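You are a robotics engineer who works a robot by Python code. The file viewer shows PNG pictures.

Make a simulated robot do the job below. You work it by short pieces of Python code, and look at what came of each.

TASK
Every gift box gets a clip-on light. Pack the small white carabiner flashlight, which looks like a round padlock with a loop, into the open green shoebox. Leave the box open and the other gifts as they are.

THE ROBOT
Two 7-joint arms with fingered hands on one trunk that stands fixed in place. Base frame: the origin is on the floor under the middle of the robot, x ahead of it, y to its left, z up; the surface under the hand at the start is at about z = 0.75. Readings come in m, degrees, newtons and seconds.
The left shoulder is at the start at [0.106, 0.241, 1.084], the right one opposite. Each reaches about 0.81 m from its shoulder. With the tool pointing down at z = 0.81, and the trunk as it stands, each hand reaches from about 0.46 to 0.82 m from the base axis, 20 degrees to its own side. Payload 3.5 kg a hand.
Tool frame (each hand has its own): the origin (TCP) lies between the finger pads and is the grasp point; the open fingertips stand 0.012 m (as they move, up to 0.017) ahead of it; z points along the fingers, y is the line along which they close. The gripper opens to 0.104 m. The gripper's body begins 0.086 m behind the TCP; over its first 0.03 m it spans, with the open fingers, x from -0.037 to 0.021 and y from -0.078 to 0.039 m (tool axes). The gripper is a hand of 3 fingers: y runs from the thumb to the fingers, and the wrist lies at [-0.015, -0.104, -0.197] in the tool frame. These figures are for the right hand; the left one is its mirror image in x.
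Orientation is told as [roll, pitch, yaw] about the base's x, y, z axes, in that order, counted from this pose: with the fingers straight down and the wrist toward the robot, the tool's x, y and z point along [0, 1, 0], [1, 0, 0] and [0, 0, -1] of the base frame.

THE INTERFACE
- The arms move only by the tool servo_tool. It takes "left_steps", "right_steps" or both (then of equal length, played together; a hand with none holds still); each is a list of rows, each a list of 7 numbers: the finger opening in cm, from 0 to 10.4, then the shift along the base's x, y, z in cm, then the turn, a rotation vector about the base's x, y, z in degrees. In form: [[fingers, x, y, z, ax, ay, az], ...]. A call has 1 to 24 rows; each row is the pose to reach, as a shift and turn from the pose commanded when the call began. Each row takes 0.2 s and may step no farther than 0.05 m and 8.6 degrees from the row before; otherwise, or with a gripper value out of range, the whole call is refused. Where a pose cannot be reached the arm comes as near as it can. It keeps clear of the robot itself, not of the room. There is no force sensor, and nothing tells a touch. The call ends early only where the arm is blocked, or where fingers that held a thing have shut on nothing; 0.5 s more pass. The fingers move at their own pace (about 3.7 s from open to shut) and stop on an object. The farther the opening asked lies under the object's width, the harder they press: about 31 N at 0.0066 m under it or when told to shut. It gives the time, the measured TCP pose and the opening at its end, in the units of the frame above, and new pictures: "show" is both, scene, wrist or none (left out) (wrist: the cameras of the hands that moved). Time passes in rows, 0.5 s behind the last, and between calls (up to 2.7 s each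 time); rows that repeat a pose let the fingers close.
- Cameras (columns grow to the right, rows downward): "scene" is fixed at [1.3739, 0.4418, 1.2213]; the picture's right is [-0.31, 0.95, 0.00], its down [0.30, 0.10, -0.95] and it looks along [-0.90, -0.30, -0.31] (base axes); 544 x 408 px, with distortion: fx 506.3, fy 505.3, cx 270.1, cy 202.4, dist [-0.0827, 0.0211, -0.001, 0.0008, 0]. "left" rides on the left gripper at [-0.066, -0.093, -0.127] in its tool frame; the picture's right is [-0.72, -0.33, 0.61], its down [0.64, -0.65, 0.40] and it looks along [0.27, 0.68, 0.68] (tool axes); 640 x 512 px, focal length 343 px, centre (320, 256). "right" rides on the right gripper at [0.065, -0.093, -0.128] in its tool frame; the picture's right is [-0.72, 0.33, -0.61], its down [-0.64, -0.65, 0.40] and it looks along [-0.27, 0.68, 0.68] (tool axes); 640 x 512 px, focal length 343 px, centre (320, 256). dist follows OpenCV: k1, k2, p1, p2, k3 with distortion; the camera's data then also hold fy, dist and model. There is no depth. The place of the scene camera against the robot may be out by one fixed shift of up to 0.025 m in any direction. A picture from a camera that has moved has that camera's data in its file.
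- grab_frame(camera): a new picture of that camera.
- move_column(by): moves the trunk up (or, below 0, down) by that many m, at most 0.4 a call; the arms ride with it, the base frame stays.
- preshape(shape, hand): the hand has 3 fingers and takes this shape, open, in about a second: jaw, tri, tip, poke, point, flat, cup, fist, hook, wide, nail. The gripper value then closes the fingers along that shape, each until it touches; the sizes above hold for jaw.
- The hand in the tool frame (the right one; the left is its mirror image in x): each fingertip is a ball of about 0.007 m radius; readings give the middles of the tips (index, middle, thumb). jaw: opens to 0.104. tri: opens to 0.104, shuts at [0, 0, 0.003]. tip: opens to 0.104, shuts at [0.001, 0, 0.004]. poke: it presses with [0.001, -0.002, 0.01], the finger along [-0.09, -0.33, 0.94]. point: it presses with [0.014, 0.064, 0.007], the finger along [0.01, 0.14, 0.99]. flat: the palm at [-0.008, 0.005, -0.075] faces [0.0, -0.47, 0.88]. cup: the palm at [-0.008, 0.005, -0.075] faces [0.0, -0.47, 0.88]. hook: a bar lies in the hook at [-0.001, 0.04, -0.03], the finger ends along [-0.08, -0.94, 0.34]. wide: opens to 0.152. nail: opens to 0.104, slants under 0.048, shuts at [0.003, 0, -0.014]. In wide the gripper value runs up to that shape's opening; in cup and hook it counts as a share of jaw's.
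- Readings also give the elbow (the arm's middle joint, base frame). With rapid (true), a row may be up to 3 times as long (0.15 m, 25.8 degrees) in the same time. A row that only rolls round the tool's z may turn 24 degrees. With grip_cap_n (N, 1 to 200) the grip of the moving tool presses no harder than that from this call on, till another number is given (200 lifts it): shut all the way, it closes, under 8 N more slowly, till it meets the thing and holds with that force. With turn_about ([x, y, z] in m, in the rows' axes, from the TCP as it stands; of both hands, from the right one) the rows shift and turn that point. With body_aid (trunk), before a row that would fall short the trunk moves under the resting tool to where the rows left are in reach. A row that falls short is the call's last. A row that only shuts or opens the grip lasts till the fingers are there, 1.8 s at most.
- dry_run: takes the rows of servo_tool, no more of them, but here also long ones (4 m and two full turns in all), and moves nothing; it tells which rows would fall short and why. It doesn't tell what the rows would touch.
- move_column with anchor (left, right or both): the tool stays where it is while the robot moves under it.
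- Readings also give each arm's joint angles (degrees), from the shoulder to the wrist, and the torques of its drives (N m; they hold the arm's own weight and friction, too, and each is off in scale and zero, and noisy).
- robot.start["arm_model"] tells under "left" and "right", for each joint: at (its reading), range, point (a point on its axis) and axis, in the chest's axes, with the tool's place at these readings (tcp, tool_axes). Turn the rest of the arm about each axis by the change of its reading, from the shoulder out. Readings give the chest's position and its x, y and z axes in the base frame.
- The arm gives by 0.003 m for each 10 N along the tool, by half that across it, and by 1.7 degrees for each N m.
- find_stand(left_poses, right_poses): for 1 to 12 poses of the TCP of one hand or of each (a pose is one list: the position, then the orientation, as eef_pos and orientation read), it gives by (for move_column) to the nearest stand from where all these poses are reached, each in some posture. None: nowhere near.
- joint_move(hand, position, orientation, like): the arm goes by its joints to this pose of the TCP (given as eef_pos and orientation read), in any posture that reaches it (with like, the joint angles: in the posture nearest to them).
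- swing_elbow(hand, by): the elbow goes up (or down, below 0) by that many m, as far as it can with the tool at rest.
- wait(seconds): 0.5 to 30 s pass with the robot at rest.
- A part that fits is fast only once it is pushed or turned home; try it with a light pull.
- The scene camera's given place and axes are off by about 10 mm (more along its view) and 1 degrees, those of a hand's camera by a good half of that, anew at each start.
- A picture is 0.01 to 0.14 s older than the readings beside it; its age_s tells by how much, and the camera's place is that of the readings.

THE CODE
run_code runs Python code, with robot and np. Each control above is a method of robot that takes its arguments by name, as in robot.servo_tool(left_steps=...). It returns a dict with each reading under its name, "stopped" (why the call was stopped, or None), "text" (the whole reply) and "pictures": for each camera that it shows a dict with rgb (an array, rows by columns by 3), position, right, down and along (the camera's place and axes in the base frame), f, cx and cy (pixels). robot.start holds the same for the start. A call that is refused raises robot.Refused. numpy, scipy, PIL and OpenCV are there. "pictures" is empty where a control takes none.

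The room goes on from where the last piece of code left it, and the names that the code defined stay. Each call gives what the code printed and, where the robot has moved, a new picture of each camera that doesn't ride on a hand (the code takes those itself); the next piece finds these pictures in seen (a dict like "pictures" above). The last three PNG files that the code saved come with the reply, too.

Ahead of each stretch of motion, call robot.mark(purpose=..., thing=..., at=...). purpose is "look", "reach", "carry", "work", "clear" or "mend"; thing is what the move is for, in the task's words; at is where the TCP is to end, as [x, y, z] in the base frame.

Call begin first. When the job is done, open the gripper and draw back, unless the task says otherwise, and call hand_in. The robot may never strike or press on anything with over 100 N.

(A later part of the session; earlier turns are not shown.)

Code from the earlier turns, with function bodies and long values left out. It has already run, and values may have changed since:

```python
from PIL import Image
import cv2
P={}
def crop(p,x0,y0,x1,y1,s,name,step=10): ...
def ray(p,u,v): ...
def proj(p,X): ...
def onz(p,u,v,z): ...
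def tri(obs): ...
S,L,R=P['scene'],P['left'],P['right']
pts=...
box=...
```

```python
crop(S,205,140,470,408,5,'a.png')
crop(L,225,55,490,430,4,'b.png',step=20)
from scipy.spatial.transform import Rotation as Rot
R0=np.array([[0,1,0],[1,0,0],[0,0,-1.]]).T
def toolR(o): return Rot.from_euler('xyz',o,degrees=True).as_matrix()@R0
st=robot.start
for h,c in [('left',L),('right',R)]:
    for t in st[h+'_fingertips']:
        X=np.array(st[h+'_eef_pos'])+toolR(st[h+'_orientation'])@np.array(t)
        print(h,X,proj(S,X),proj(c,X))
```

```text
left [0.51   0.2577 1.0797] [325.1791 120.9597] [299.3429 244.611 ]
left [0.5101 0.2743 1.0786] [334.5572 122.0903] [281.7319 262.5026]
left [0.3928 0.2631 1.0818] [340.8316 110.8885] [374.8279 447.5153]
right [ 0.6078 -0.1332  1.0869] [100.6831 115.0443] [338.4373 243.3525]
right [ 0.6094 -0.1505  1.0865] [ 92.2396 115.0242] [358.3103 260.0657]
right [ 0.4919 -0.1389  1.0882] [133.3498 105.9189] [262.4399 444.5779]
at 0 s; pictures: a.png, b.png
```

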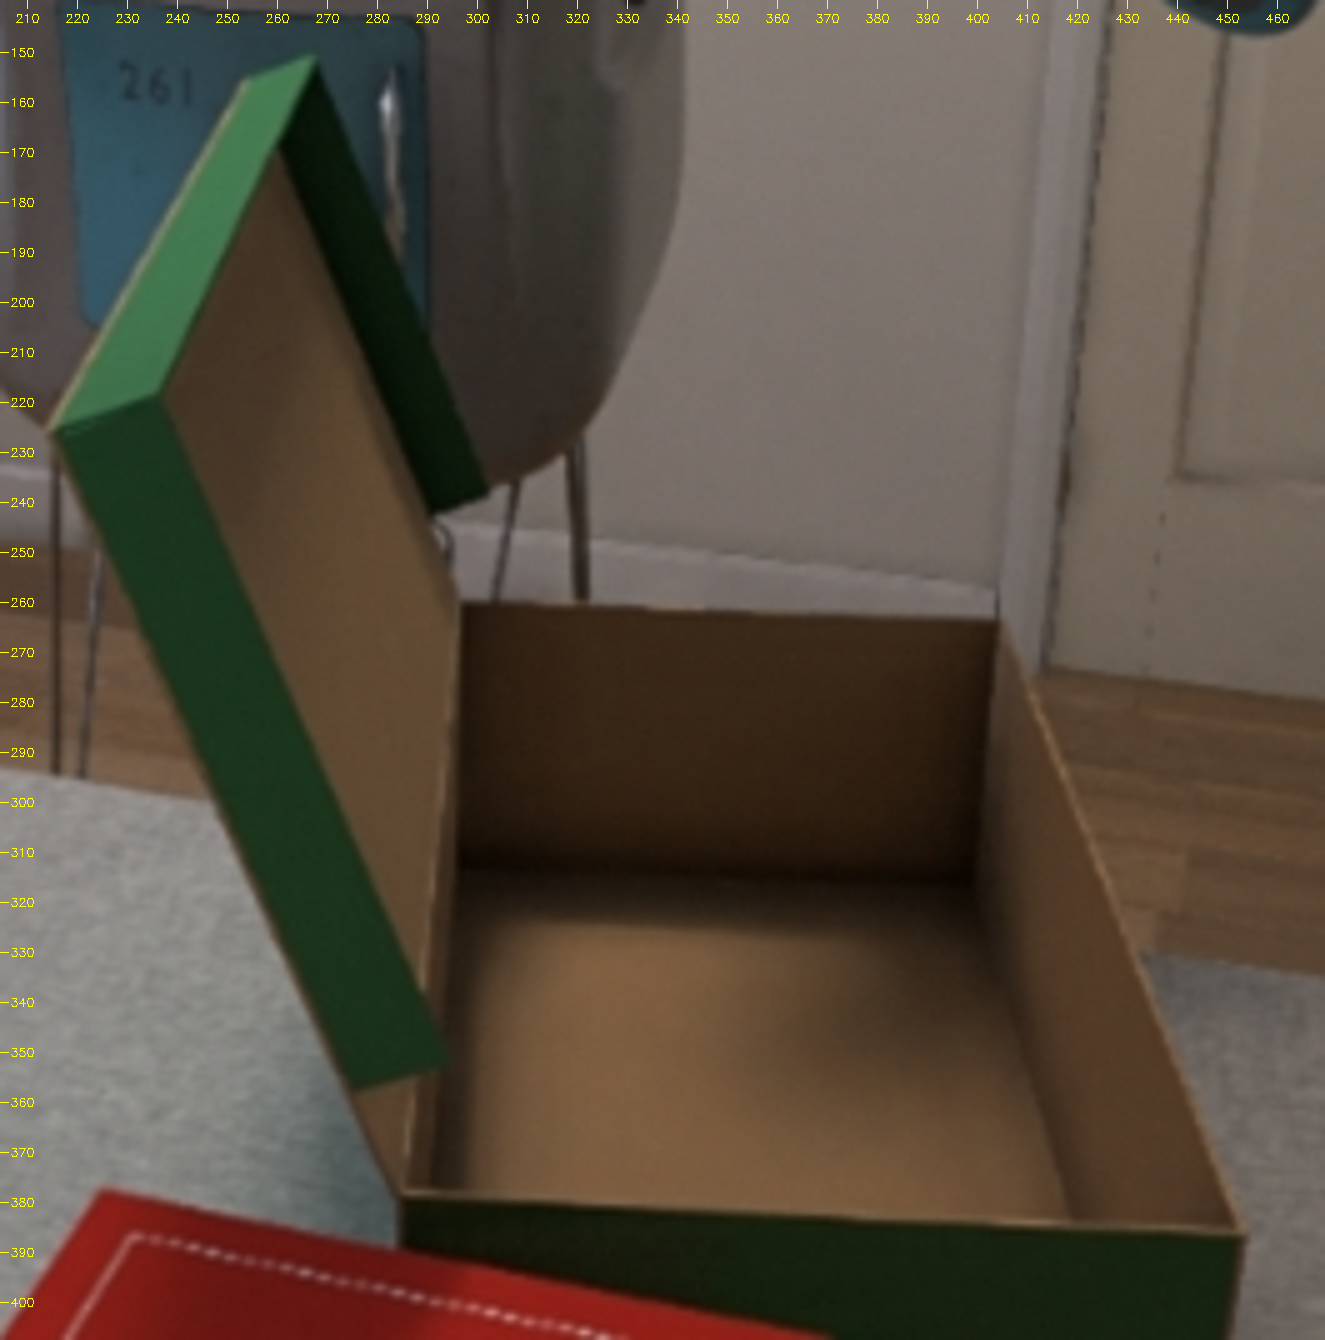

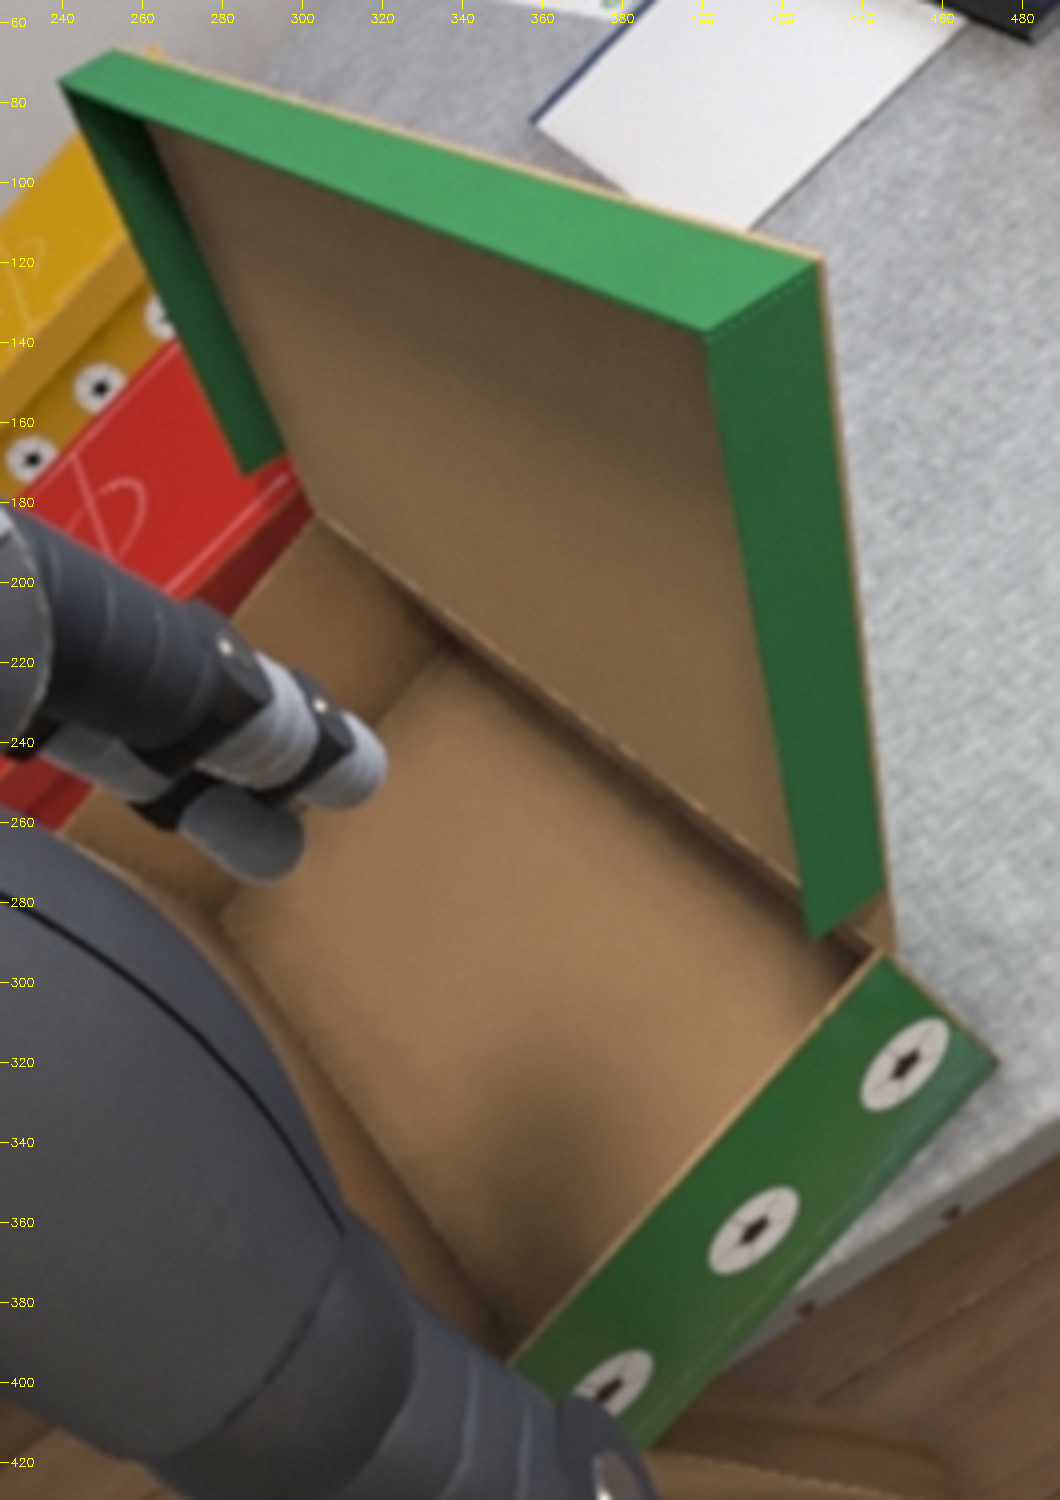

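```python
from scipy.optimize import least_squares
views={'S':(S,'scene'),'L':(L,'left'),'R':(R,'right')}
obs={
'head':{'S':(101.8,307.4),'L':(627.5,83.5),'R':(181,294.2)},
'loopend':{'S':(132,323.5),'L':(572,128),'R':(136,262.5)},
'er1':{'S':(83.5,337.3),'L':(568.5,83),'R':(199,255)},
'er2':{'S':(85.5,342),'L':(556,87),'R':(196.3,245.5)},
'neckc':{'S':(119,312.5),'L':(612,110.5),'R':(154,289)},
'gate':{'L':(589.5,125.3),'R':(138.3,274.7)},
'brown':{'S':(89.5,308),'R':(193,329)},
'st1':{'L':(353.5,49),'R':(288.2,77.8)},
'st2':{'L':(372,51.8),'R':(280.5,94.5)},
'st3':{'L':(387.5,42.2),'R':(288.2,109.5)},
'st4':{'L':(382.3,30.3),'R':(303.6,106)},
'paper':{'L':(400.3,19.5),'R':(311.8,122.5)},
'orstar':{'L':(423,24.2),'R':(299.3,139.8)},
'pkstar':{'L':(456.8,38),'R':(274.8,166.2)},
'grstar':{'L':(480,45),'R':(262.2,185)},
'pkstar2':{'L':(513,18.3),'R':(286,209.5)},
'blue':{'L':(357,85),'R':(240.3,74.5)},
'nb':{'L':(482.5,64),'R':(240.5,186.3),'S':(24.5,398.7)},
'pinker':{'L':(511.5,46),'R':(248.7,206.5),'S':(24.5,368.5)},
'bNR':{'S':(296.8,260.2),'L':(444.8,292.5)},
'bFR':{'S':(285,378),'L':(303,183.5)},
'bFL':{'S':(453.3,385.7),'L':(238,263)},
'bNRb':{'S':(295.6,313.3),'L':(474,320)},
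'lidN':{'S':(253.3,155.7),'L':(430,119)},
'lidNl':{'S':(267.5,150.7),'L':(401,137.7)},
'lidF':{'S':(214.5,225.5),'L':(252.5,66.5)},
'lidFl':{'S':(236.5,218.3),'L':(239,75)},
'lidNb':{'S':(302.5,238.3),'L':(428,289.8)},
'lidFb':{'S':(294.5,352),'L':(285.5,173.5)},
}
known=[]
def tips(r,h): return [np.array(r[h+'_eef_pos'])+toolR(r[h+'_orientation'])@np.array(t) for t in r[h+'_fingertips']]
tl,tr=tips(st,'left'),tips(st,'right')
known+=[('S',tl[0],(321.7,132.5),1.5),('S',tl[1],(331,134.5),1.5),('S',tr[0],(96.5,127),1.5),('S',tr[1],(87,128),1.5),('S',tr[2],(130,118),1.5)]
known+=[('L',tl[0],(308,245),4),('L',tl[1],(289,263),4),('L',tl[2],(390,455),10),('R',tr[0],(338,234),4),('R',tr[1],(357,253),4),('R',tr[2],(257,450),10)]
flat=['st1','st2','st3','st4','paper','bNRb','brown']
def corr(p,c):
    M=np.stack([p['right'],p['down'],p['along']],1)
    q=dict(p); q['position']=p['position']+M@c[:3]
    M2=M@Rot.from_rotvec(c[3:]).as_matrix()
    q['right'],q['down'],q['along']=M2.T
    return q
ci={'scene':0,'left':1,'right':2}
def BA(zs=0.01):
    names=list(obs)
    X0=np.array([tri([(views[v][0],*uv) for v,uv in obs[n].items()])[0] for n in names])
    sig=np.array([[.015,.015,.02,.017,.017,.017],[.004,.004,.005,.01,.01,.01],[.004,.004,.005,.01,.01,.01]])
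    def f(x):
        C=x[:18].reshape(3,6); zt=x[18]; X=x[19:].reshape(-1,3)
        V={k:corr(p,C[ci[c]]) for k,(p,c) in views.items()}
        r=list((C/sig).ravel())+[(zt-0.75)/zs]
        for n,Xi in zip(names,X):
            for v,uv in obs[n].items(): r+=list((proj(V[v],Xi)-uv)/0.7)
            if n in flat: r.append((Xi[2]-zt-0.001)/0.001)
        for v,Xk,uv,s in known: r+=list((proj(V[v],Xk)-uv)/s)
        return np.array(r)
    s=least_squares(f,np.r_[np.zeros(18),0.75,X0.ravel()],loss='soft_l1',f_scale=2,x_scale=0.01)
    C=s.x[:18].reshape(3,6); X=s.x[19:].reshape(-1,3)
    sd=np.sqrt(np.diag(np.linalg.inv(s.jac.T@s.jac)))
    V={k:corr(p,C[ci[c]]) for k,(p,c) in views.items()}
    print('cost',s.cost,'table',s.x[18],sd[18]); print(C)
    for i,n in enumerate(names): print(n,X[i],sd[19+3*i:22+3*i],round(max(np.linalg.norm(proj(V[v],X[i])-uv) for v,uv in obs[n].items()),1))
    return C,V,dict(zip(names,X))
C,V,X=BA()
print('bNL',onz(V['S'],404.5,263.5,X['bNR'][2]))
```

```text
cost 13.84016527103596 table 0.7448775284850894 0.0023797745361505583
[[ 0.0028 -0.01    0.0066  0.015   0.0047 -0.0032]
 [-0.006  -0.0007  0.0047 -0.0037  0.0049 -0.0129]
 [-0.      0.0037  0.0082 -0.0037  0.0092 -0.0002]]
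head [ 0.6803 -0.106   0.7661] [0.0024 0.0021 0.0024] 0.6
loopend [ 0.6884 -0.0362  0.7507] [0.0024 0.002  0.0024] 0.9
er1 [ 0.7565 -0.0906  0.7504] [0.0026 0.0023 0.0024] 0.2
er2 [ 0.7667 -0.0788  0.75  ] [0.0026 0.0023 0.0024] 0.1
neckc [ 0.67   -0.0757  0.7549] [0.0024 0.0021 0.0024] 0.4
gate [ 0.6749 -0.0489  0.7518] [0.0026 0.0021 0.0031] 0.0
brown [ 0.6609 -0.1491  0.7459] [0.0025 0.0024 0.0024] 0.5
st1 [1.3448 0.0282 0.7459] [0.01   0.0044 0.0026] 0.2
st2 [1.2592 0.0096 0.7459] [0.0086 0.0041 0.0026] 0.2
st3 [ 1.2363 -0.0277  0.7459] [0.0082 0.0041 0.0026] 0.2
st4 [ 1.3007 -0.0474  0.7459] [0.0091 0.0044 0.0026] 0.1
paper [ 1.2725 -0.0891  0.7458] [0.0087 0.0044 0.0026] 0.1
orstar [ 1.1654 -0.0932  0.753 ] [0.0088 0.0041 0.0045] 0.0
pkstar [ 1.03   -0.0901  0.7552] [0.0064 0.0034 0.004 ] 0.1
grstar [ 0.9655 -0.0951  0.7522] [0.0054 0.0032 0.0038] 0.1
pkstar2 [ 0.9598 -0.16    0.7508] [0.0056 0.0036 0.0041] 0.4
blue [1.1903 0.0943 0.7486] [0.0091 0.0037 0.0045] 0.1
nb [ 0.9214 -0.0669  0.7523] [0.003  0.0027 0.0027] 0.7
pinker [ 0.8822 -0.1002  0.7693] [0.0028 0.0026 0.0025] 0.4
bNR [0.5496 0.2281 0.8545] [0.0021 0.0015 0.0021] 0.2
bFR [0.8863 0.3064 0.857 ] [0.0034 0.0023 0.0027] 0.8
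bFL [0.8435 0.4944 0.8581] [0.0037 0.0026 0.003 ] 0.1
bNRb [0.55   0.2281 0.7458] [0.0024 0.0018 0.0023] 0.4
lidN [0.5615 0.1506 1.0441] [0.002  0.0012 0.0015] 0.1
lidNl [0.556  0.1738 1.0536] [0.002  0.0012 0.0015] 0.3
lidF [0.9071 0.2321 1.0456] [0.0038 0.0022 0.0024] 0.2
lidFl [0.8996 0.2537 1.0538] [0.004  0.0022 0.0024] 0.2
lidNb [0.5418 0.2364 0.8952] [0.002  0.0014 0.0019] 0.2
lidFb [0.8876 0.3163 0.8959] [0.0035 0.0023 0.0027] 0.6
bNL [0.5035 0.4159 0.8545]
at 0 s; pictures: none, as the robot has not moved
```

```python
def bez(Pts,n=400):
    from math import comb
    Pts=np.array(Pts,float); k=len(Pts)-1; t=np.linspace(0,1,n)[:,None]
    return sum(comb(k,i)*t**i*(1-t)**(k-i)*Pts[i] for i in range(k+1))
def ease(n,a=0.25):
    t=np.linspace(0,1,1001); v=np.minimum(1,np.minimum(t,1-t)/a+0.08); s=np.cumsum(v); s=(s-s[0])/(s[-1]-s[0])
    return np.interp(np.arange(1,n+1)/n,t,s)
def sample(curve,s):
    d=np.r_[0,np.cumsum(np.linalg.norm(np.diff(curve,axis=0),axis=1))]
    return np.stack([np.interp(s*d[-1],d,curve[:,i]) for i in range(3)],1)
def segd(a,b,pts):
    t=np.clip((pts-a)@(b-a)/((b-a)@(b-a)),0,1); return np.linalg.norm(pts-(a+t[:,None]*(b-a)),axis=1).min()
def quad(a,b,c,d,n=25):
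    u=np.linspace(0,1,n); return np.array([(a*(1-i)+b*i)*(1-j)+(d*(1-i)+c*i)*j for i in u for j in u])
bNL=X['bNR']+X['bFL']-X['bFR']; dn=np.array([0,0,-.11])
lid=np.r_[quad(X['bNR'],X['bFR'],X['lidF'],X['lidN']),quad(X['lidN'],X['lidF'],X['lidFl'],X['lidNl']),quad(X['lidN'],X['lidNl'],X['lidNb'],X['bNR'])]
cs=[X['bNR'],X['bFR'],X['bFL'],bNL]
walls=np.concatenate([quad(cs[i],cs[(i+1)%4],cs[(i+1)%4]+dn,cs[i]+dn) for i in range(4)])
boxpts=np.r_[lid,walls]
am=st['arm_model']['left']; pt=np.array(am['point']); l1=np.linalg.norm(pt[3]-pt[1]); l2=np.linalg.norm(pt[5]-pt[3]); print(l1,l2)
sh=np.array([0.106,0.241,1.084])
def clear(p,yaw):
    Rm=toolR([0,0,yaw]); w=p+Rm@[0.015,-0.104,-0.197]; cam=p+Rm@[-0.066,-0.093,-0.127]
    d=np.linalg.norm(w-sh); u=(w-sh)/d; a=(l1**2-l2**2+d*d)/(2*d); h=np.sqrt(max(l1**2-a*a,0))
    side=np.cross([0,0,1],u); side/=np.linalg.norm(side); up=np.cross(u,side)
    fa=[segd(sh+a*u+h*(np.cos(s)*side+np.sin(s)*up),w,boxpts) for s in np.radians([-45,-20,0,20])]
    return np.round([d,*fa,segd(p+Rm@[0,0.045,0.01],p+Rm@[0,0.045,-0.09],boxpts),segd(p,w,boxpts),segd(cam,w,boxpts)],3)
p0=np.array(st['left_eef_pos']); YAW=-20
pre=np.array([0.676,-0.104,0.845])
n=18; s=ease(n)
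path=sample(bez([p0,[0.47,0.03,1.10],[0.63,-0.10,1.03],pre]),s)
lrows=[];rrows=[]
sr=np.r_[ease(8),np.ones(n-8)]
for i in range(n):
    yaw=YAW*min(1,s[i]/0.7)
    lrows.append([10.4+(6.4-10.4)*min(1,(i+1)/14),*((path[i]-p0)*100),0,0,yaw])
    rrows.append([10.4,-3*sr[i],-16*sr[i],0,0,0,0])
    print(path[i],round(yaw),clear(path[i],yaw))
lrows=np.array(lrows).tolist(); rrows=np.array(rrows).tolist()
print(robot.dry_run(left_steps=lrows+[[6.4,*((np.array([0.685,-0.108,0.752])-p0)*100).tolist(),0,0,YAW]],right_steps=rrows+[rrows[-1]])['text'])
```

```text
0.30293309492361514 0.27990759189418213
[0.4521 0.2558 1.0837] 0 [0.313 0.273 0.323 0.323 0.323 0.101 0.135 0.253]
[0.4538 0.2396 1.0846] -1 [0.315 0.264 0.318 0.318 0.318 0.089 0.125 0.252]
[0.4575 0.2147 1.0855] -3 [0.318 0.254 0.309 0.311 0.311 0.07  0.111 0.252]
[0.4643 0.1815 1.0854] -4 [0.326 0.246 0.291 0.302 0.302 0.052 0.097 0.252]
[0.4749 0.1437 1.0834] -6 [0.339 0.216 0.267 0.289 0.291 0.052 0.091 0.254]
[0.4884 0.1069 1.0789] -8 [0.356 0.19  0.241 0.271 0.281 0.063 0.092 0.256]
[0.5044 0.0717 1.0717] -10 [0.377 0.17  0.216 0.25  0.27  0.09  0.101 0.257]
[0.5228 0.0384 1.0614] -12 [0.399 0.156 0.193 0.229 0.254 0.122 0.12  0.255]
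[0.5431 0.0075 1.0477] -14 [0.423 0.146 0.173 0.207 0.236 0.156 0.144 0.25 ]
[ 0.5648 -0.0204  1.0302] -16 [0.447 0.139 0.156 0.187 0.217 0.189 0.165 0.241]
[ 0.587  -0.0449  1.0089] -18 [0.471 0.134 0.142 0.168 0.197 0.22  0.182 0.23 ]
[ 0.609  -0.0655  0.9834] -20 [0.494 0.131 0.131 0.151 0.177 0.246 0.195 0.22 ]
[ 0.6297 -0.0818  0.9541] -20 [0.515 0.129 0.125 0.138 0.16  0.267 0.203 0.213]
[ 0.648  -0.0935  0.9214] -20 [0.533 0.129 0.121 0.128 0.144 0.284 0.207 0.208]
[ 0.6614 -0.1     0.8912] -20 [0.547 0.13  0.12  0.122 0.133 0.298 0.206 0.206]
[ 0.6696 -0.1028  0.8678] -20 [0.556 0.133 0.122 0.121 0.129 0.309 0.205 0.205]
[ 0.6741 -0.1038  0.8522] -20 [0.561 0.136 0.124 0.122 0.127 0.315 0.206 0.206]
[ 0.676 -0.104  0.845] -20 [0.563 0.137 0.126 0.123 0.127 0.318 0.206 0.206]
left hand would fall short: row 19 (row 19: joint 2 at its end (1 is at the shoulder); short by 0.006 m and 0.0 degrees; the last pose is in reach with the trunk moved by -0.1 m; with body_aid the robot looks for a place from which the rows are in reach)
left fingertips at the last pose, as now bent (base frame): [[0.737, -0.134, 0.75], [0.744, -0.118, 0.749], [0.629, -0.088, 0.751]]
right fingertips at the last pose, as now bent (base frame): [[0.578, -0.293, 1.087], [0.579, -0.31, 1.086], [0.461, -0.299, 1.088]]
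at 0 s; pictures: scene
```

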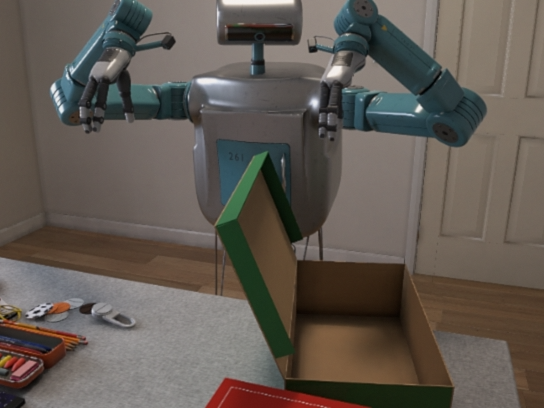

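```python
def rv(o,o0=(0,0,0)): return (Rot.from_euler('xyz',o,degrees=True)*Rot.from_euler('xyz',o0,degrees=True).inv()).as_rotvec(degrees=True)
def row(w,p,o,p0=p0,o0=(0,0,0)): return [float(w),*((np.array(p)-p0)*100).tolist(),*rv(o,o0).tolist()]
for o in [(0,0,-25),(0,0,-30),(0,-3,-20),(0,-3,-25),(-5,-3,-20),(-5,-3,-25),(-8,-3,-15)]:
    rows=[row(8,path[5],np.array(o)*.4),row(7,path[11],o),row(6.4,pre,o),row(6.4,[0.682,-0.107,0.755],o),row(6.4,[0.687,-0.11,0.752],o),row(6.4,[0.695,-0.115,0.75],o),row(6.4,[0.71,-0.12,0.75],o)]
    print(o,toolR(o)@[0.015,-0.104,-0.197],robot.dry_run(left_steps=rows)['text'].split('\n')[0][:260])
for o2 in [(0,-3,-25),(0,-3,-10),(0,-3,0)]:
    o=(0,-3,-25)
    rows=[row(8,path[5],np.array(o)*.4),row(7,path[11],o),row(6.4,pre,o),row(6.4,[0.68,-0.106,0.758],o),row(4,pre,o),row(4,path[11],o),row(4,[0.52,0.07,1.08],o),row(4,[0.51,0.2,1.1],o2),row(4,[0.58,0.31,1.05],o2),row(4,[0.68,0.34,0.92],o2),row(4,[0.69,0.34,0.76],o2)]
    print(o2,robot.dry_run(left_steps=rows)['text'].split('\n')[0])
```

```text
(0, 0, -25) [-0.0879  0.0575  0.197 ] left hand would fall short: row 5, 6, 7 (row 5: joint 2 at its end (1 is at the shoulder); short by 0.005 m and 0.0 degrees; the last pose is in reach with the trunk moved by -0.1 m; with body_aid the robot looks for a place from which the rows are in reach)
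(0, 0, -30) [-0.0826  0.065   0.197 ] left hand would fall short: row 5, 6, 7 (row 5: joint 2 at its end (1 is at the shoulder); short by 0.006 m and 0.0 degrees; the last pose is in reach with the trunk moved by -0.1 m; with body_aid the robot looks for a place from which the rows are in reach)
(0, -3, -20) [-0.1022  0.0531  0.1913] left hand would fall short: row 6, 7 (row 6: joint 2 at its end (1 is at the shoulder); short by 0.007 m and 0.0 degrees; the last pose is in reach with the trunk moved by -0.15 m; with body_aid the robot looks for a place from which the rows are in reach)
(0, -3, -25) [-0.0971  0.0618  0.1913] left hand would fall short: row 6, 7 (row 6: joint 2 at its end (1 is at the shoulder); short by 0.007 m and 0.0 degrees; the last pose is in reach with the trunk moved by -0.15 m; with body_aid the robot looks for a place from which the rows are in reach)
(-5, -3, -20) [-0.0962  0.0692  0.1892] left hand would fall short: row 6, 7 (row 6: joint 2 at its end (1 is at the shoulder); short by 0.004 m and 0.0 degrees; the last pose is in reach with the trunk moved by -0.15 m; with body_aid the robot looks for a place from which the rows are in reach)
(-5, -3, -25) [-0.0898  0.0773  0.1892] left hand would fall short: row 6, 7 (row 6: the arm is stretched; short by 0.006 m and 0.0 degrees; the last pose is in reach with the trunk moved by -0.15 m; with body_aid the robot looks for a place from which the rows are in reach)
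(-8, -3, -15) [-0.0991  0.0703  0.1873] left hand would fall short: row 7 (row 7: joint 2 at its end (1 is at the shoulder); short by 0.017 m and 0.0 degrees; the last pose is in reach with the trunk moved by -0.15 m; with body_aid the robot looks for a place from which the rows are in reach)
(0, -3, -25) every row is in reach
(0, -3, -10) every row is in reach
(0, -3, 0) every row is in reach
at 0 s; pictures: scene
```

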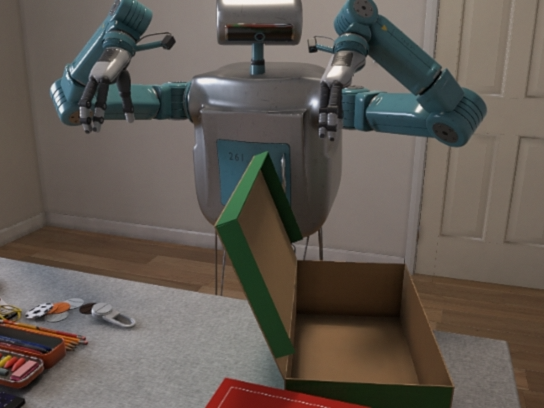

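```python
OG=np.array([-6,-4,-17.])
pre=np.array([0.676,-0.101,0.835])
n=18; s=ease(n)
path=sample(bez([p0,[0.46,0.03,1.11],[0.63,-0.095,1.03],pre]),s)
lrows=[row(10.4+(6.4-10.4)*min(1,(i+1)/12),path[i],OG*min(1,s[i]/0.8)) for i in range(n)]
print(robot.dry_run(left_steps=lrows,right_steps=rrows)['text'])
robot.mark(purpose='reach',thing='small white carabiner flashlight',at=[0.680,-0.106,0.76])
r1=robot.servo_tool(left_steps=lrows,right_steps=rrows,show='both')
print(r1['text'])
L1,R1,S1=[r1['pictures'][k] for k in ['left','right','scene']]
Image.fromarray(L1['rgb']).resize((1280,1024),Image.LANCZOS).save('a.png')
Image.fromarray(R1['rgb']).resize((1280,1024),Image.LANCZOS).save('b.png')
```

```text
every row is in reach
left fingertips at the last pose, as now bent (base frame): [[0.729, -0.124, 0.838], [0.735, -0.108, 0.835], [0.619, -0.084, 0.83]]
right fingertips at the last pose, as now bent (base frame): [[0.578, -0.293, 1.087], [0.579, -0.31, 1.086], [0.461, -0.299, 1.088]]
time: 4.1
left_eef_pos: [0.6762, -0.1009, 0.8357]
left_orientation: [-6.1, -3.9, -16.9]
left_width: 0.0643
left_shape: jaw
left_fingertips: [[-0.0065, 0.0385, 0.005], [0.0109, 0.0392, 0.0036], [0.0002, -0.0398, 0.0023]]
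left_joint angles: [94.3, -4.8, -85.6, 52.9, 53.0, -54.9, 51.1]
left_joint torques: [19.46, 0.02, 6.57, 0.64, -0.39, 0.41, 0.04]
left_elbow: [0.4011, 0.1865, 1.0346]
right_eef_pos: [0.5199, -0.2985, 1.0902]
right_orientation: [0.0, 0.0, 0.0]
right_width: 0.1037
right_shape: jaw
right_fingertips: [[0.0058, 0.0574, 0.0032], [-0.0115, 0.059, 0.0036], [0.0001, -0.0585, 0.0019]]
right_joint angles: [111.4, 60.0, -57.3, 110.7, 78.8, -101.0, 45.4]
right_joint torques: [9.35, -1.42, 5.14, -1.35, -0.13, 0.52, -0.03]
right_elbow: [0.2751, -0.4931, 1.121]
left joints allow a turn about the tool's z of: [40.0, -40.0]
right joints allow a turn about the tool's z of: [120.0, -110.0]
trunk travel left (down, up): [-0.183, 0.571]
chest position: [0.0854, -0.0002, 1.0886]
chest axes: [[0.9707, 0.0, -0.2403], [0.0, 1.0, 0.0], [0.2403, 0.0, 0.9707]]
at 4 s; pictures: scene, a.png, b.png
```

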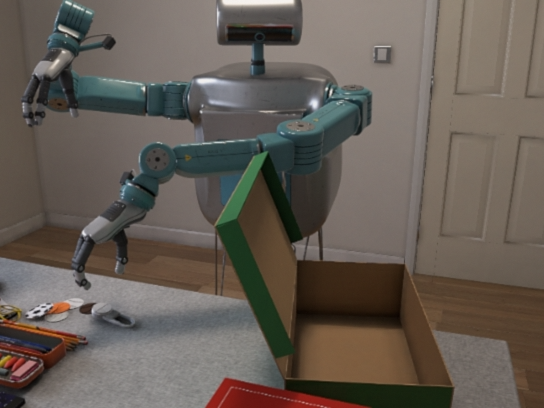

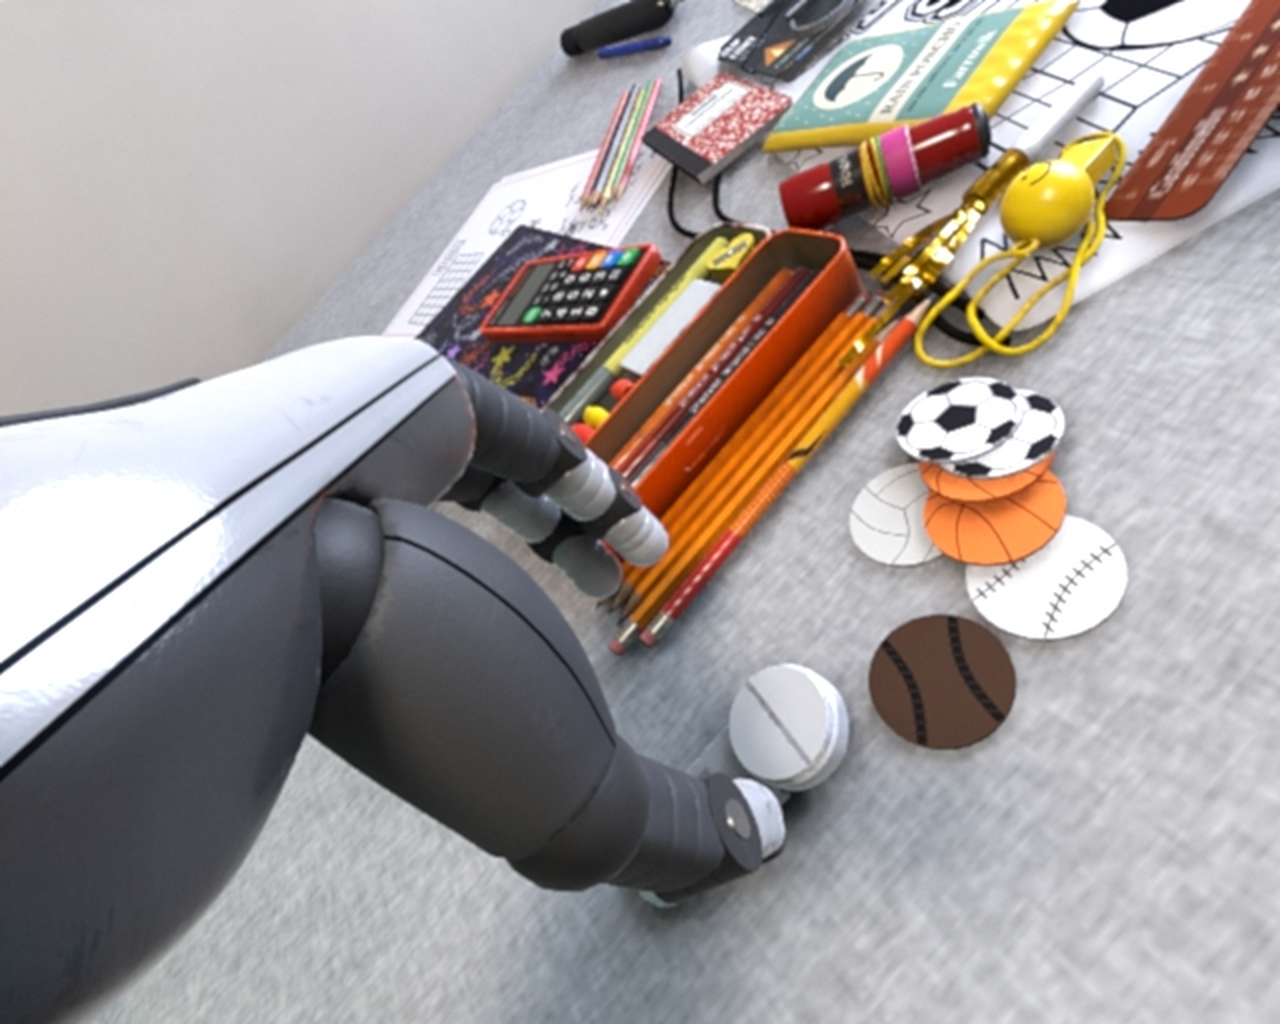

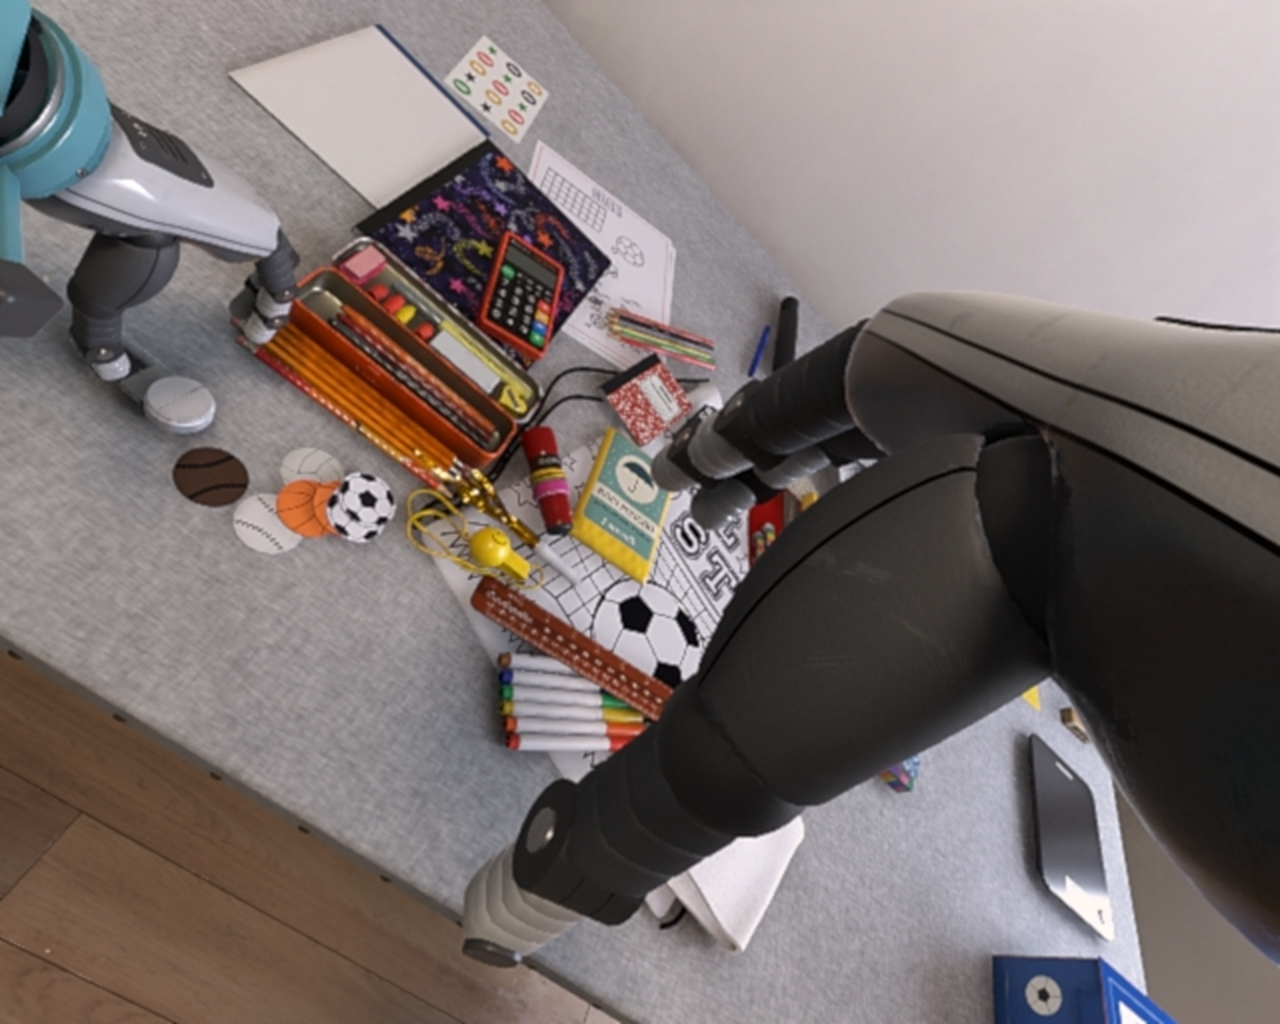

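```python
L1=robot.grab_frame(camera='left')['pictures']['left']
R1=robot.grab_frame(camera='right')['pictures']['right']
g=robot.grab_frame(camera='scene'); S1=g['pictures']['scene']; print(g['text'])
crop(L1,260,235,530,460,5,'a.png')
crop(R1,30,100,230,290,6,'b.png')
crop(S1,55,225,165,350,9,'c.png')
print(L1['position'],r1['pictures']['left']['position'])
for t in tips(r1,'left'): print(t,proj(corr(L1,C[1]),t),proj(corr(R1,C[2]),t),proj(V['S'],t))
for k in ['head','brown','er1','er2','pkstar2','orstar','pinker','grstar','pkstar','st1','st2','st3','st4','paper']: print(k,proj(corr(L1,C[1]),X[k]),proj(corr(R1,C[2]),X[k]))
```

```text
taken
[ 0.5629 -0.1204  0.9633] [ 0.5629 -0.1204  0.9633]
[ 0.7112 -0.1188  0.834 ] [322.1804 265.1473] [129.5283 165.9277] [ 80.8753 279.9197]
[ 0.717  -0.1024  0.8336] [298.0637 282.3185] [120.8722 154.0773] [ 86.5991 282.9476]
[ 0.6383 -0.0894  0.8307] [368.8708 404.3058] [ 55.1875 180.9236] [118.9446 267.5986]
head [392.6023 357.5676] [ 90.4131 201.4147]
brown [472.7904 336.5927] [106.0754 240.1428]
er1 [326.3145 317.0385] [120.1653 170.6704]
er2 [310.8971 320.8089] [118.0261 161.6519]
pkstar2 [280.4122 185.6006] [229.4233 144.5451]
orstar [203.3288 180.3356] [252.1251  82.6947]
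pinker [261.6962 236.0637] [182.3571 131.5186]
grstar [243.3913 221.1472] [203.6156 117.1796]
pkstar [224.1981 206.3504] [220.1931 101.8466]
st1 [145.7206 202.3509] [246.0374  25.2498]
st2 [157.7181 209.1817] [235.2181  38.8132]
st3 [173.1057 198.5132] [242.9112  53.8774]
st4 [174.0645 181.5777] [261.2947  53.7259]
paper [191.272  169.8057] [269.172   70.1527]
at 4 s; pictures: a.png, b.png, c.png
```

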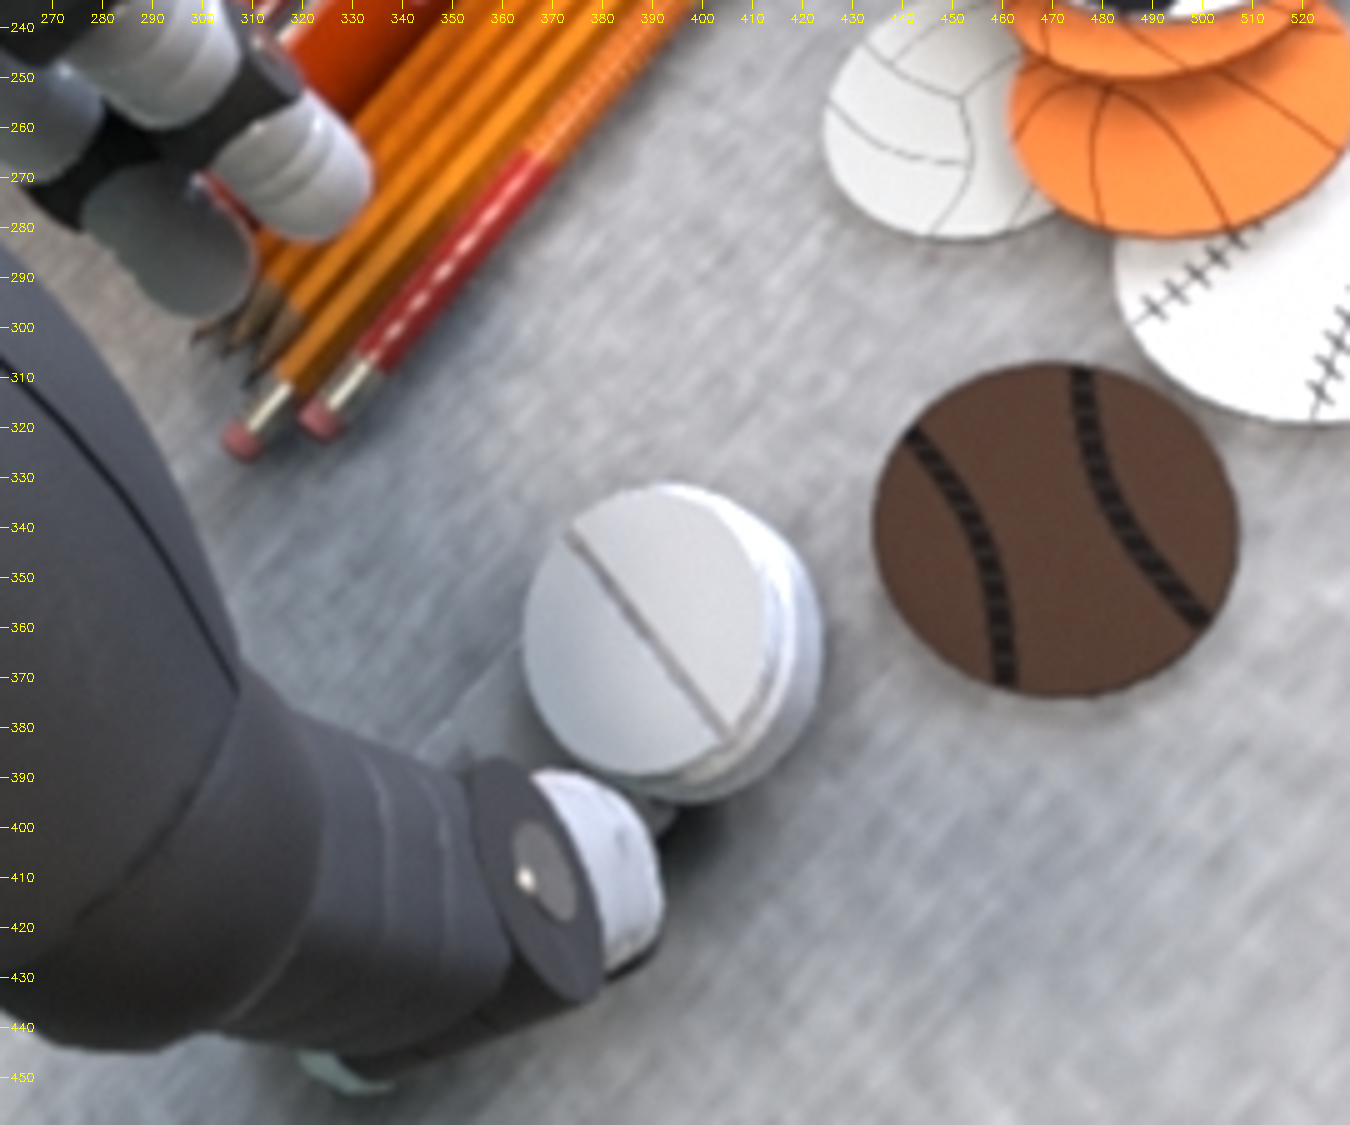

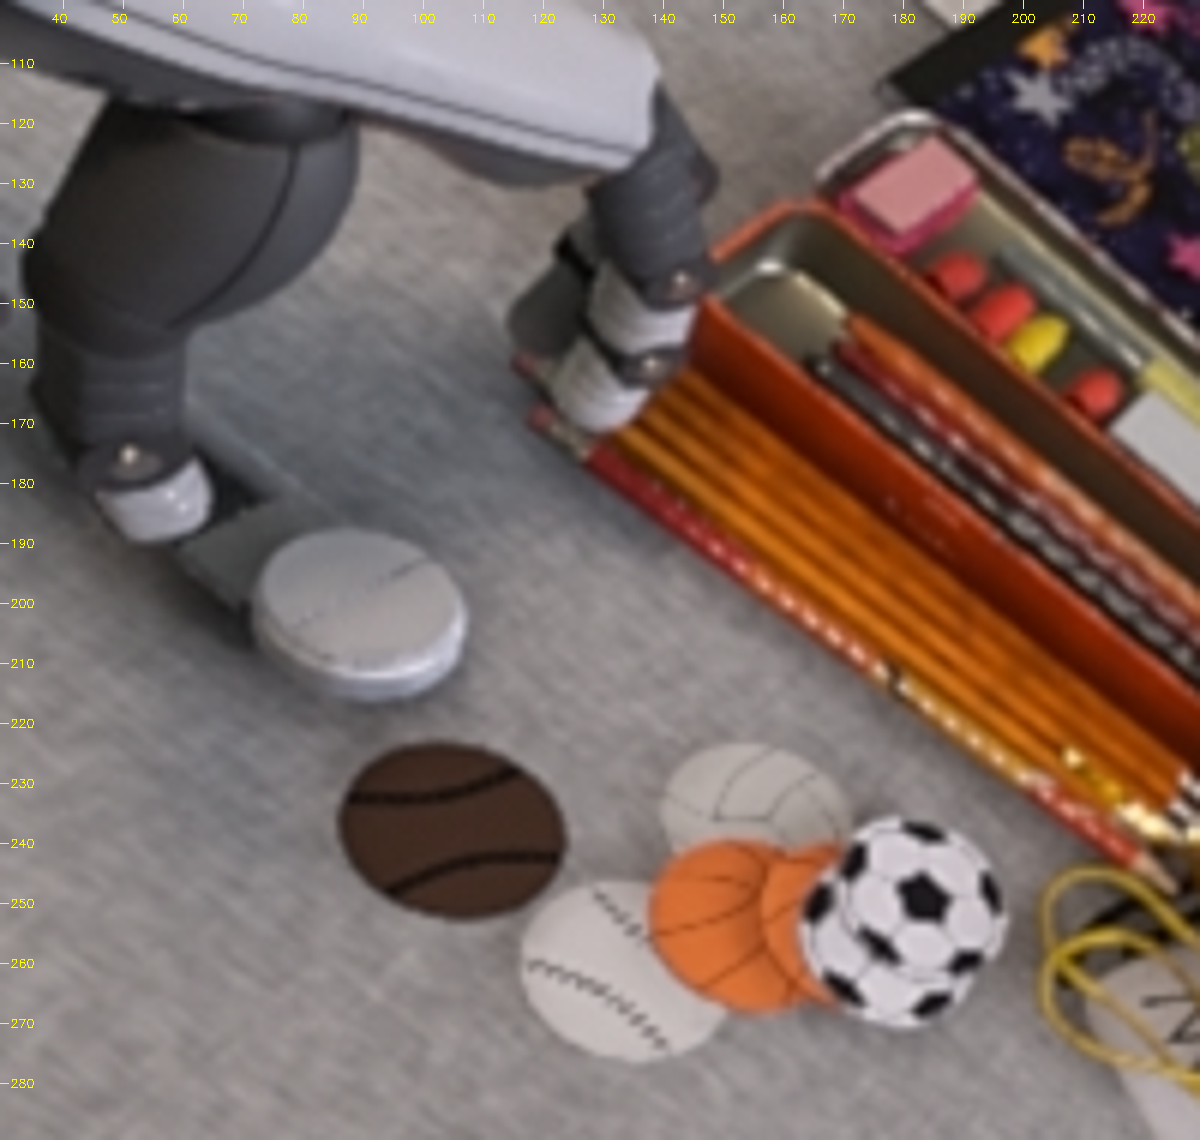

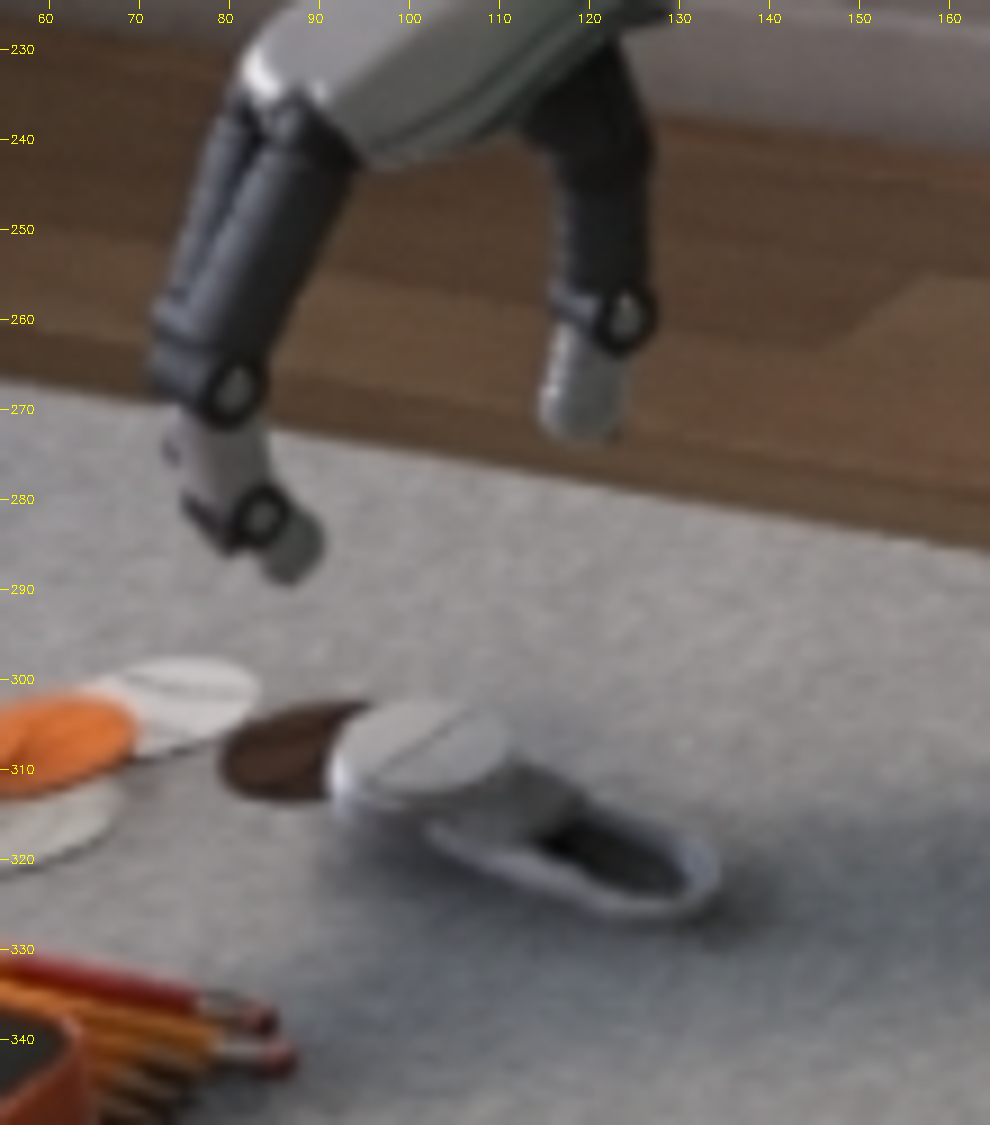

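```python
views['L1']=(L1,'left'); views['R1']=(R1,'right')
obs['head'].update({'L1':(389,361),'R1':(89.3,199)})
obs['brown'].update({'L1':(470.5,339.3),'R1':(105.2,238)})
obs['er1'].update({'L1':(323.8,318.7),'R1':(119.5,169)})
obs['er2'].update({'L1':(308,322.7),'R1':(117,160)})
obs['grstar'].update({'R1':(203.2,115.7)})
obs['pinker'].update({'R1':(182,130.3)})
obs['pkstar2'].update({'L1':(277.5,186.5),'R1':(229,143)})
obs['br1']={'R':(178.3,325.8),'L1':(461,372.7),'R1':(87.3,232.3)}
obs['br2']={'R':(201.3,316.5),'L1':(441.3,320.3),'R1':(116.2,227.7)}
obs['br3']={'R':(208.2,331.2),'L1':(475.5,307.5),'R1':(123.2,242.7)}
obs['br4']={'R':(185.3,341.7),'L1':(501.5,359.3),'R1':(93.7,248.5)}
flat+=['br1','br2','br3','br4']
obs['slotF']={'L':(617,77.7),'L1':(373.5,340.5),'R':(189.5,285),'S':(96.3,311.3)}
obs['slotN']={'L':(638.5,89),'L1':(405.8,383),'S':(107,303.5)}
t1=tips(r1,'left')
known+=[('S',t1[1],(86.6,285),1.5),('S',t1[2],(119,269.3),1.5),('R1',t1[0],(129,164.7),2),('R1',t1[1],(121,153),2),('R1',t1[2],(55.5,181.5),2),('L1',t1[0],(321,269),4),('L1',t1[1],(298,285.5),4)]
C,V,X=BA()
print(np.linalg.norm(X['slotF']-X['slotN']))
for uv in [(424,362),(398,395),(418,343),(416,384),(380,390),(393,331.3)]:
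    print(uv,[ (onz(V['L1'],*uv,z)-X['head'])[:2] for z in (X['head'][2]-0.002,X['head'][2]-0.008,X['head'][2]-0.014)])
```

```text
cost 25.174553013580272 table 0.7490453432433067 0.0012986422835217961
[[ 0.0041 -0.0077  0.013   0.0195  0.0022 -0.0017]
 [-0.0061 -0.0023  0.0062 -0.0053  0.0076 -0.0158]
 [-0.001   0.0043  0.0115 -0.0002  0.0084 -0.0036]]
head [ 0.6794 -0.1048  0.7699] [0.0012 0.0008 0.0013] 0.5
loopend [ 0.6874 -0.0361  0.754 ] [0.0013 0.001  0.0015] 1.0
er1 [ 0.7549 -0.0899  0.7537] [0.0013 0.0009 0.0013] 0.4
er2 [ 0.7649 -0.078   0.7534] [0.0013 0.0009 0.0013] 0.4
neckc [ 0.6692 -0.0752  0.7583] [0.0013 0.0009 0.0015] 0.4
gate [ 0.6746 -0.049   0.7541] [0.0016 0.001  0.0024] 0.1
brown [ 0.6602 -0.1479  0.7501] [0.0011 0.0008 0.0013] 0.5
st1 [1.3341 0.0301 0.7501] [0.005  0.0021 0.0016] 0.2
st2 [1.2499 0.0114 0.75  ] [0.0043 0.0019 0.0016] 0.2
st3 [ 1.2275 -0.0254  0.75  ] [0.0041 0.0019 0.0016] 0.2
st4 [ 1.2911 -0.0447  0.7501] [0.0046 0.0021 0.0016] 0.1
paper [ 1.2635 -0.086   0.75  ] [0.0044 0.0021 0.0016] 0.1
orstar [ 1.1581 -0.0904  0.7569] [0.0064 0.0022 0.0039] 0.0
pkstar [ 1.025  -0.088   0.7588] [0.0046 0.0018 0.0034] 0.2
grstar [ 0.9611 -0.0931  0.7562] [0.0025 0.0013 0.0021] 0.3
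pkstar2 [ 0.9554 -0.1572  0.755 ] [0.0024 0.0012 0.0018] 0.3
blue [1.1831 0.095  0.7517] [0.0064 0.0018 0.0039] 0.1
nb [ 0.9186 -0.0658  0.7551] [0.0016 0.0012 0.0016] 0.6
pinker [ 0.8796 -0.0988  0.7721] [0.0015 0.0011 0.0015] 0.4
bNR [0.5493 0.2265 0.8568] [0.0014 0.0011 0.0016] 0.2
bFR [0.8835 0.3049 0.858 ] [0.0024 0.0014 0.002 ] 0.8
bFL [0.8407 0.4913 0.8585] [0.0024 0.0016 0.0022] 0.2
bNRb [0.5494 0.2261 0.7496] [0.0015 0.0012 0.0014] 0.5
lidN [0.5616 0.1503 1.045 ] [0.0016 0.001  0.0013] 0.2
lidNl [0.5561 0.1733 1.0544] [0.0017 0.001  0.0013] 0.2
lidF [0.905  0.2318 1.0453] [0.0032 0.0015 0.0017] 0.1
lidFl [0.8975 0.2534 1.0533] [0.0034 0.0015 0.0017] 0.3
lidNb [0.5416 0.2348 0.8971] [0.0014 0.001  0.0015] 0.2
lidFb [0.885  0.3149 0.8965] [0.0025 0.0014 0.002 ] 0.6
br1 [ 0.6518 -0.1289  0.75  ] [0.0012 0.0008 0.0016] 0.8
br2 [ 0.6818 -0.1465  0.7502] [0.0013 0.0008 0.0016] 0.5
br3 [ 0.6707 -0.1661  0.7501] [0.0012 0.0008 0.0015] 0.5
br4 [ 0.6401 -0.1491  0.7503] [0.0011 0.0008 0.0016] 0.4
slotF [ 0.6963 -0.1068  0.7707] [0.0012 0.0008 0.0013] 1.2
slotN [ 0.6627 -0.1029  0.7696] [0.0012 0.0008 0.0014] 1.0
0.03385142422015983
(424, 362) [array([-0.0156, -0.0138]), array([-0.0128, -0.0138]), array([-0.01  , -0.0139])]
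(398, 395) [array([-0.0171,  0.0102]), array([-0.0144,  0.0109]), array([-0.0116,  0.0117])]
(418, 343) [array([-0.0051, -0.0198]), array([-0.002, -0.02 ]), array([ 0.0012, -0.0202])]
(416, 384) [array([-0.0206, -0.0016]), array([-0.018 , -0.0012]), array([-0.0153, -0.0008])]
(380, 390) [array([-0.0071,  0.0161]), array([-0.004,  0.017]), array([-0.0009,  0.0179])]
(393, 331.3) [array([ 0.0127, -0.015 ]), array([ 0.0164, -0.015 ]), array([ 0.0201, -0.0151])]
at 4 s; pictures: none, as the robot has not moved
```

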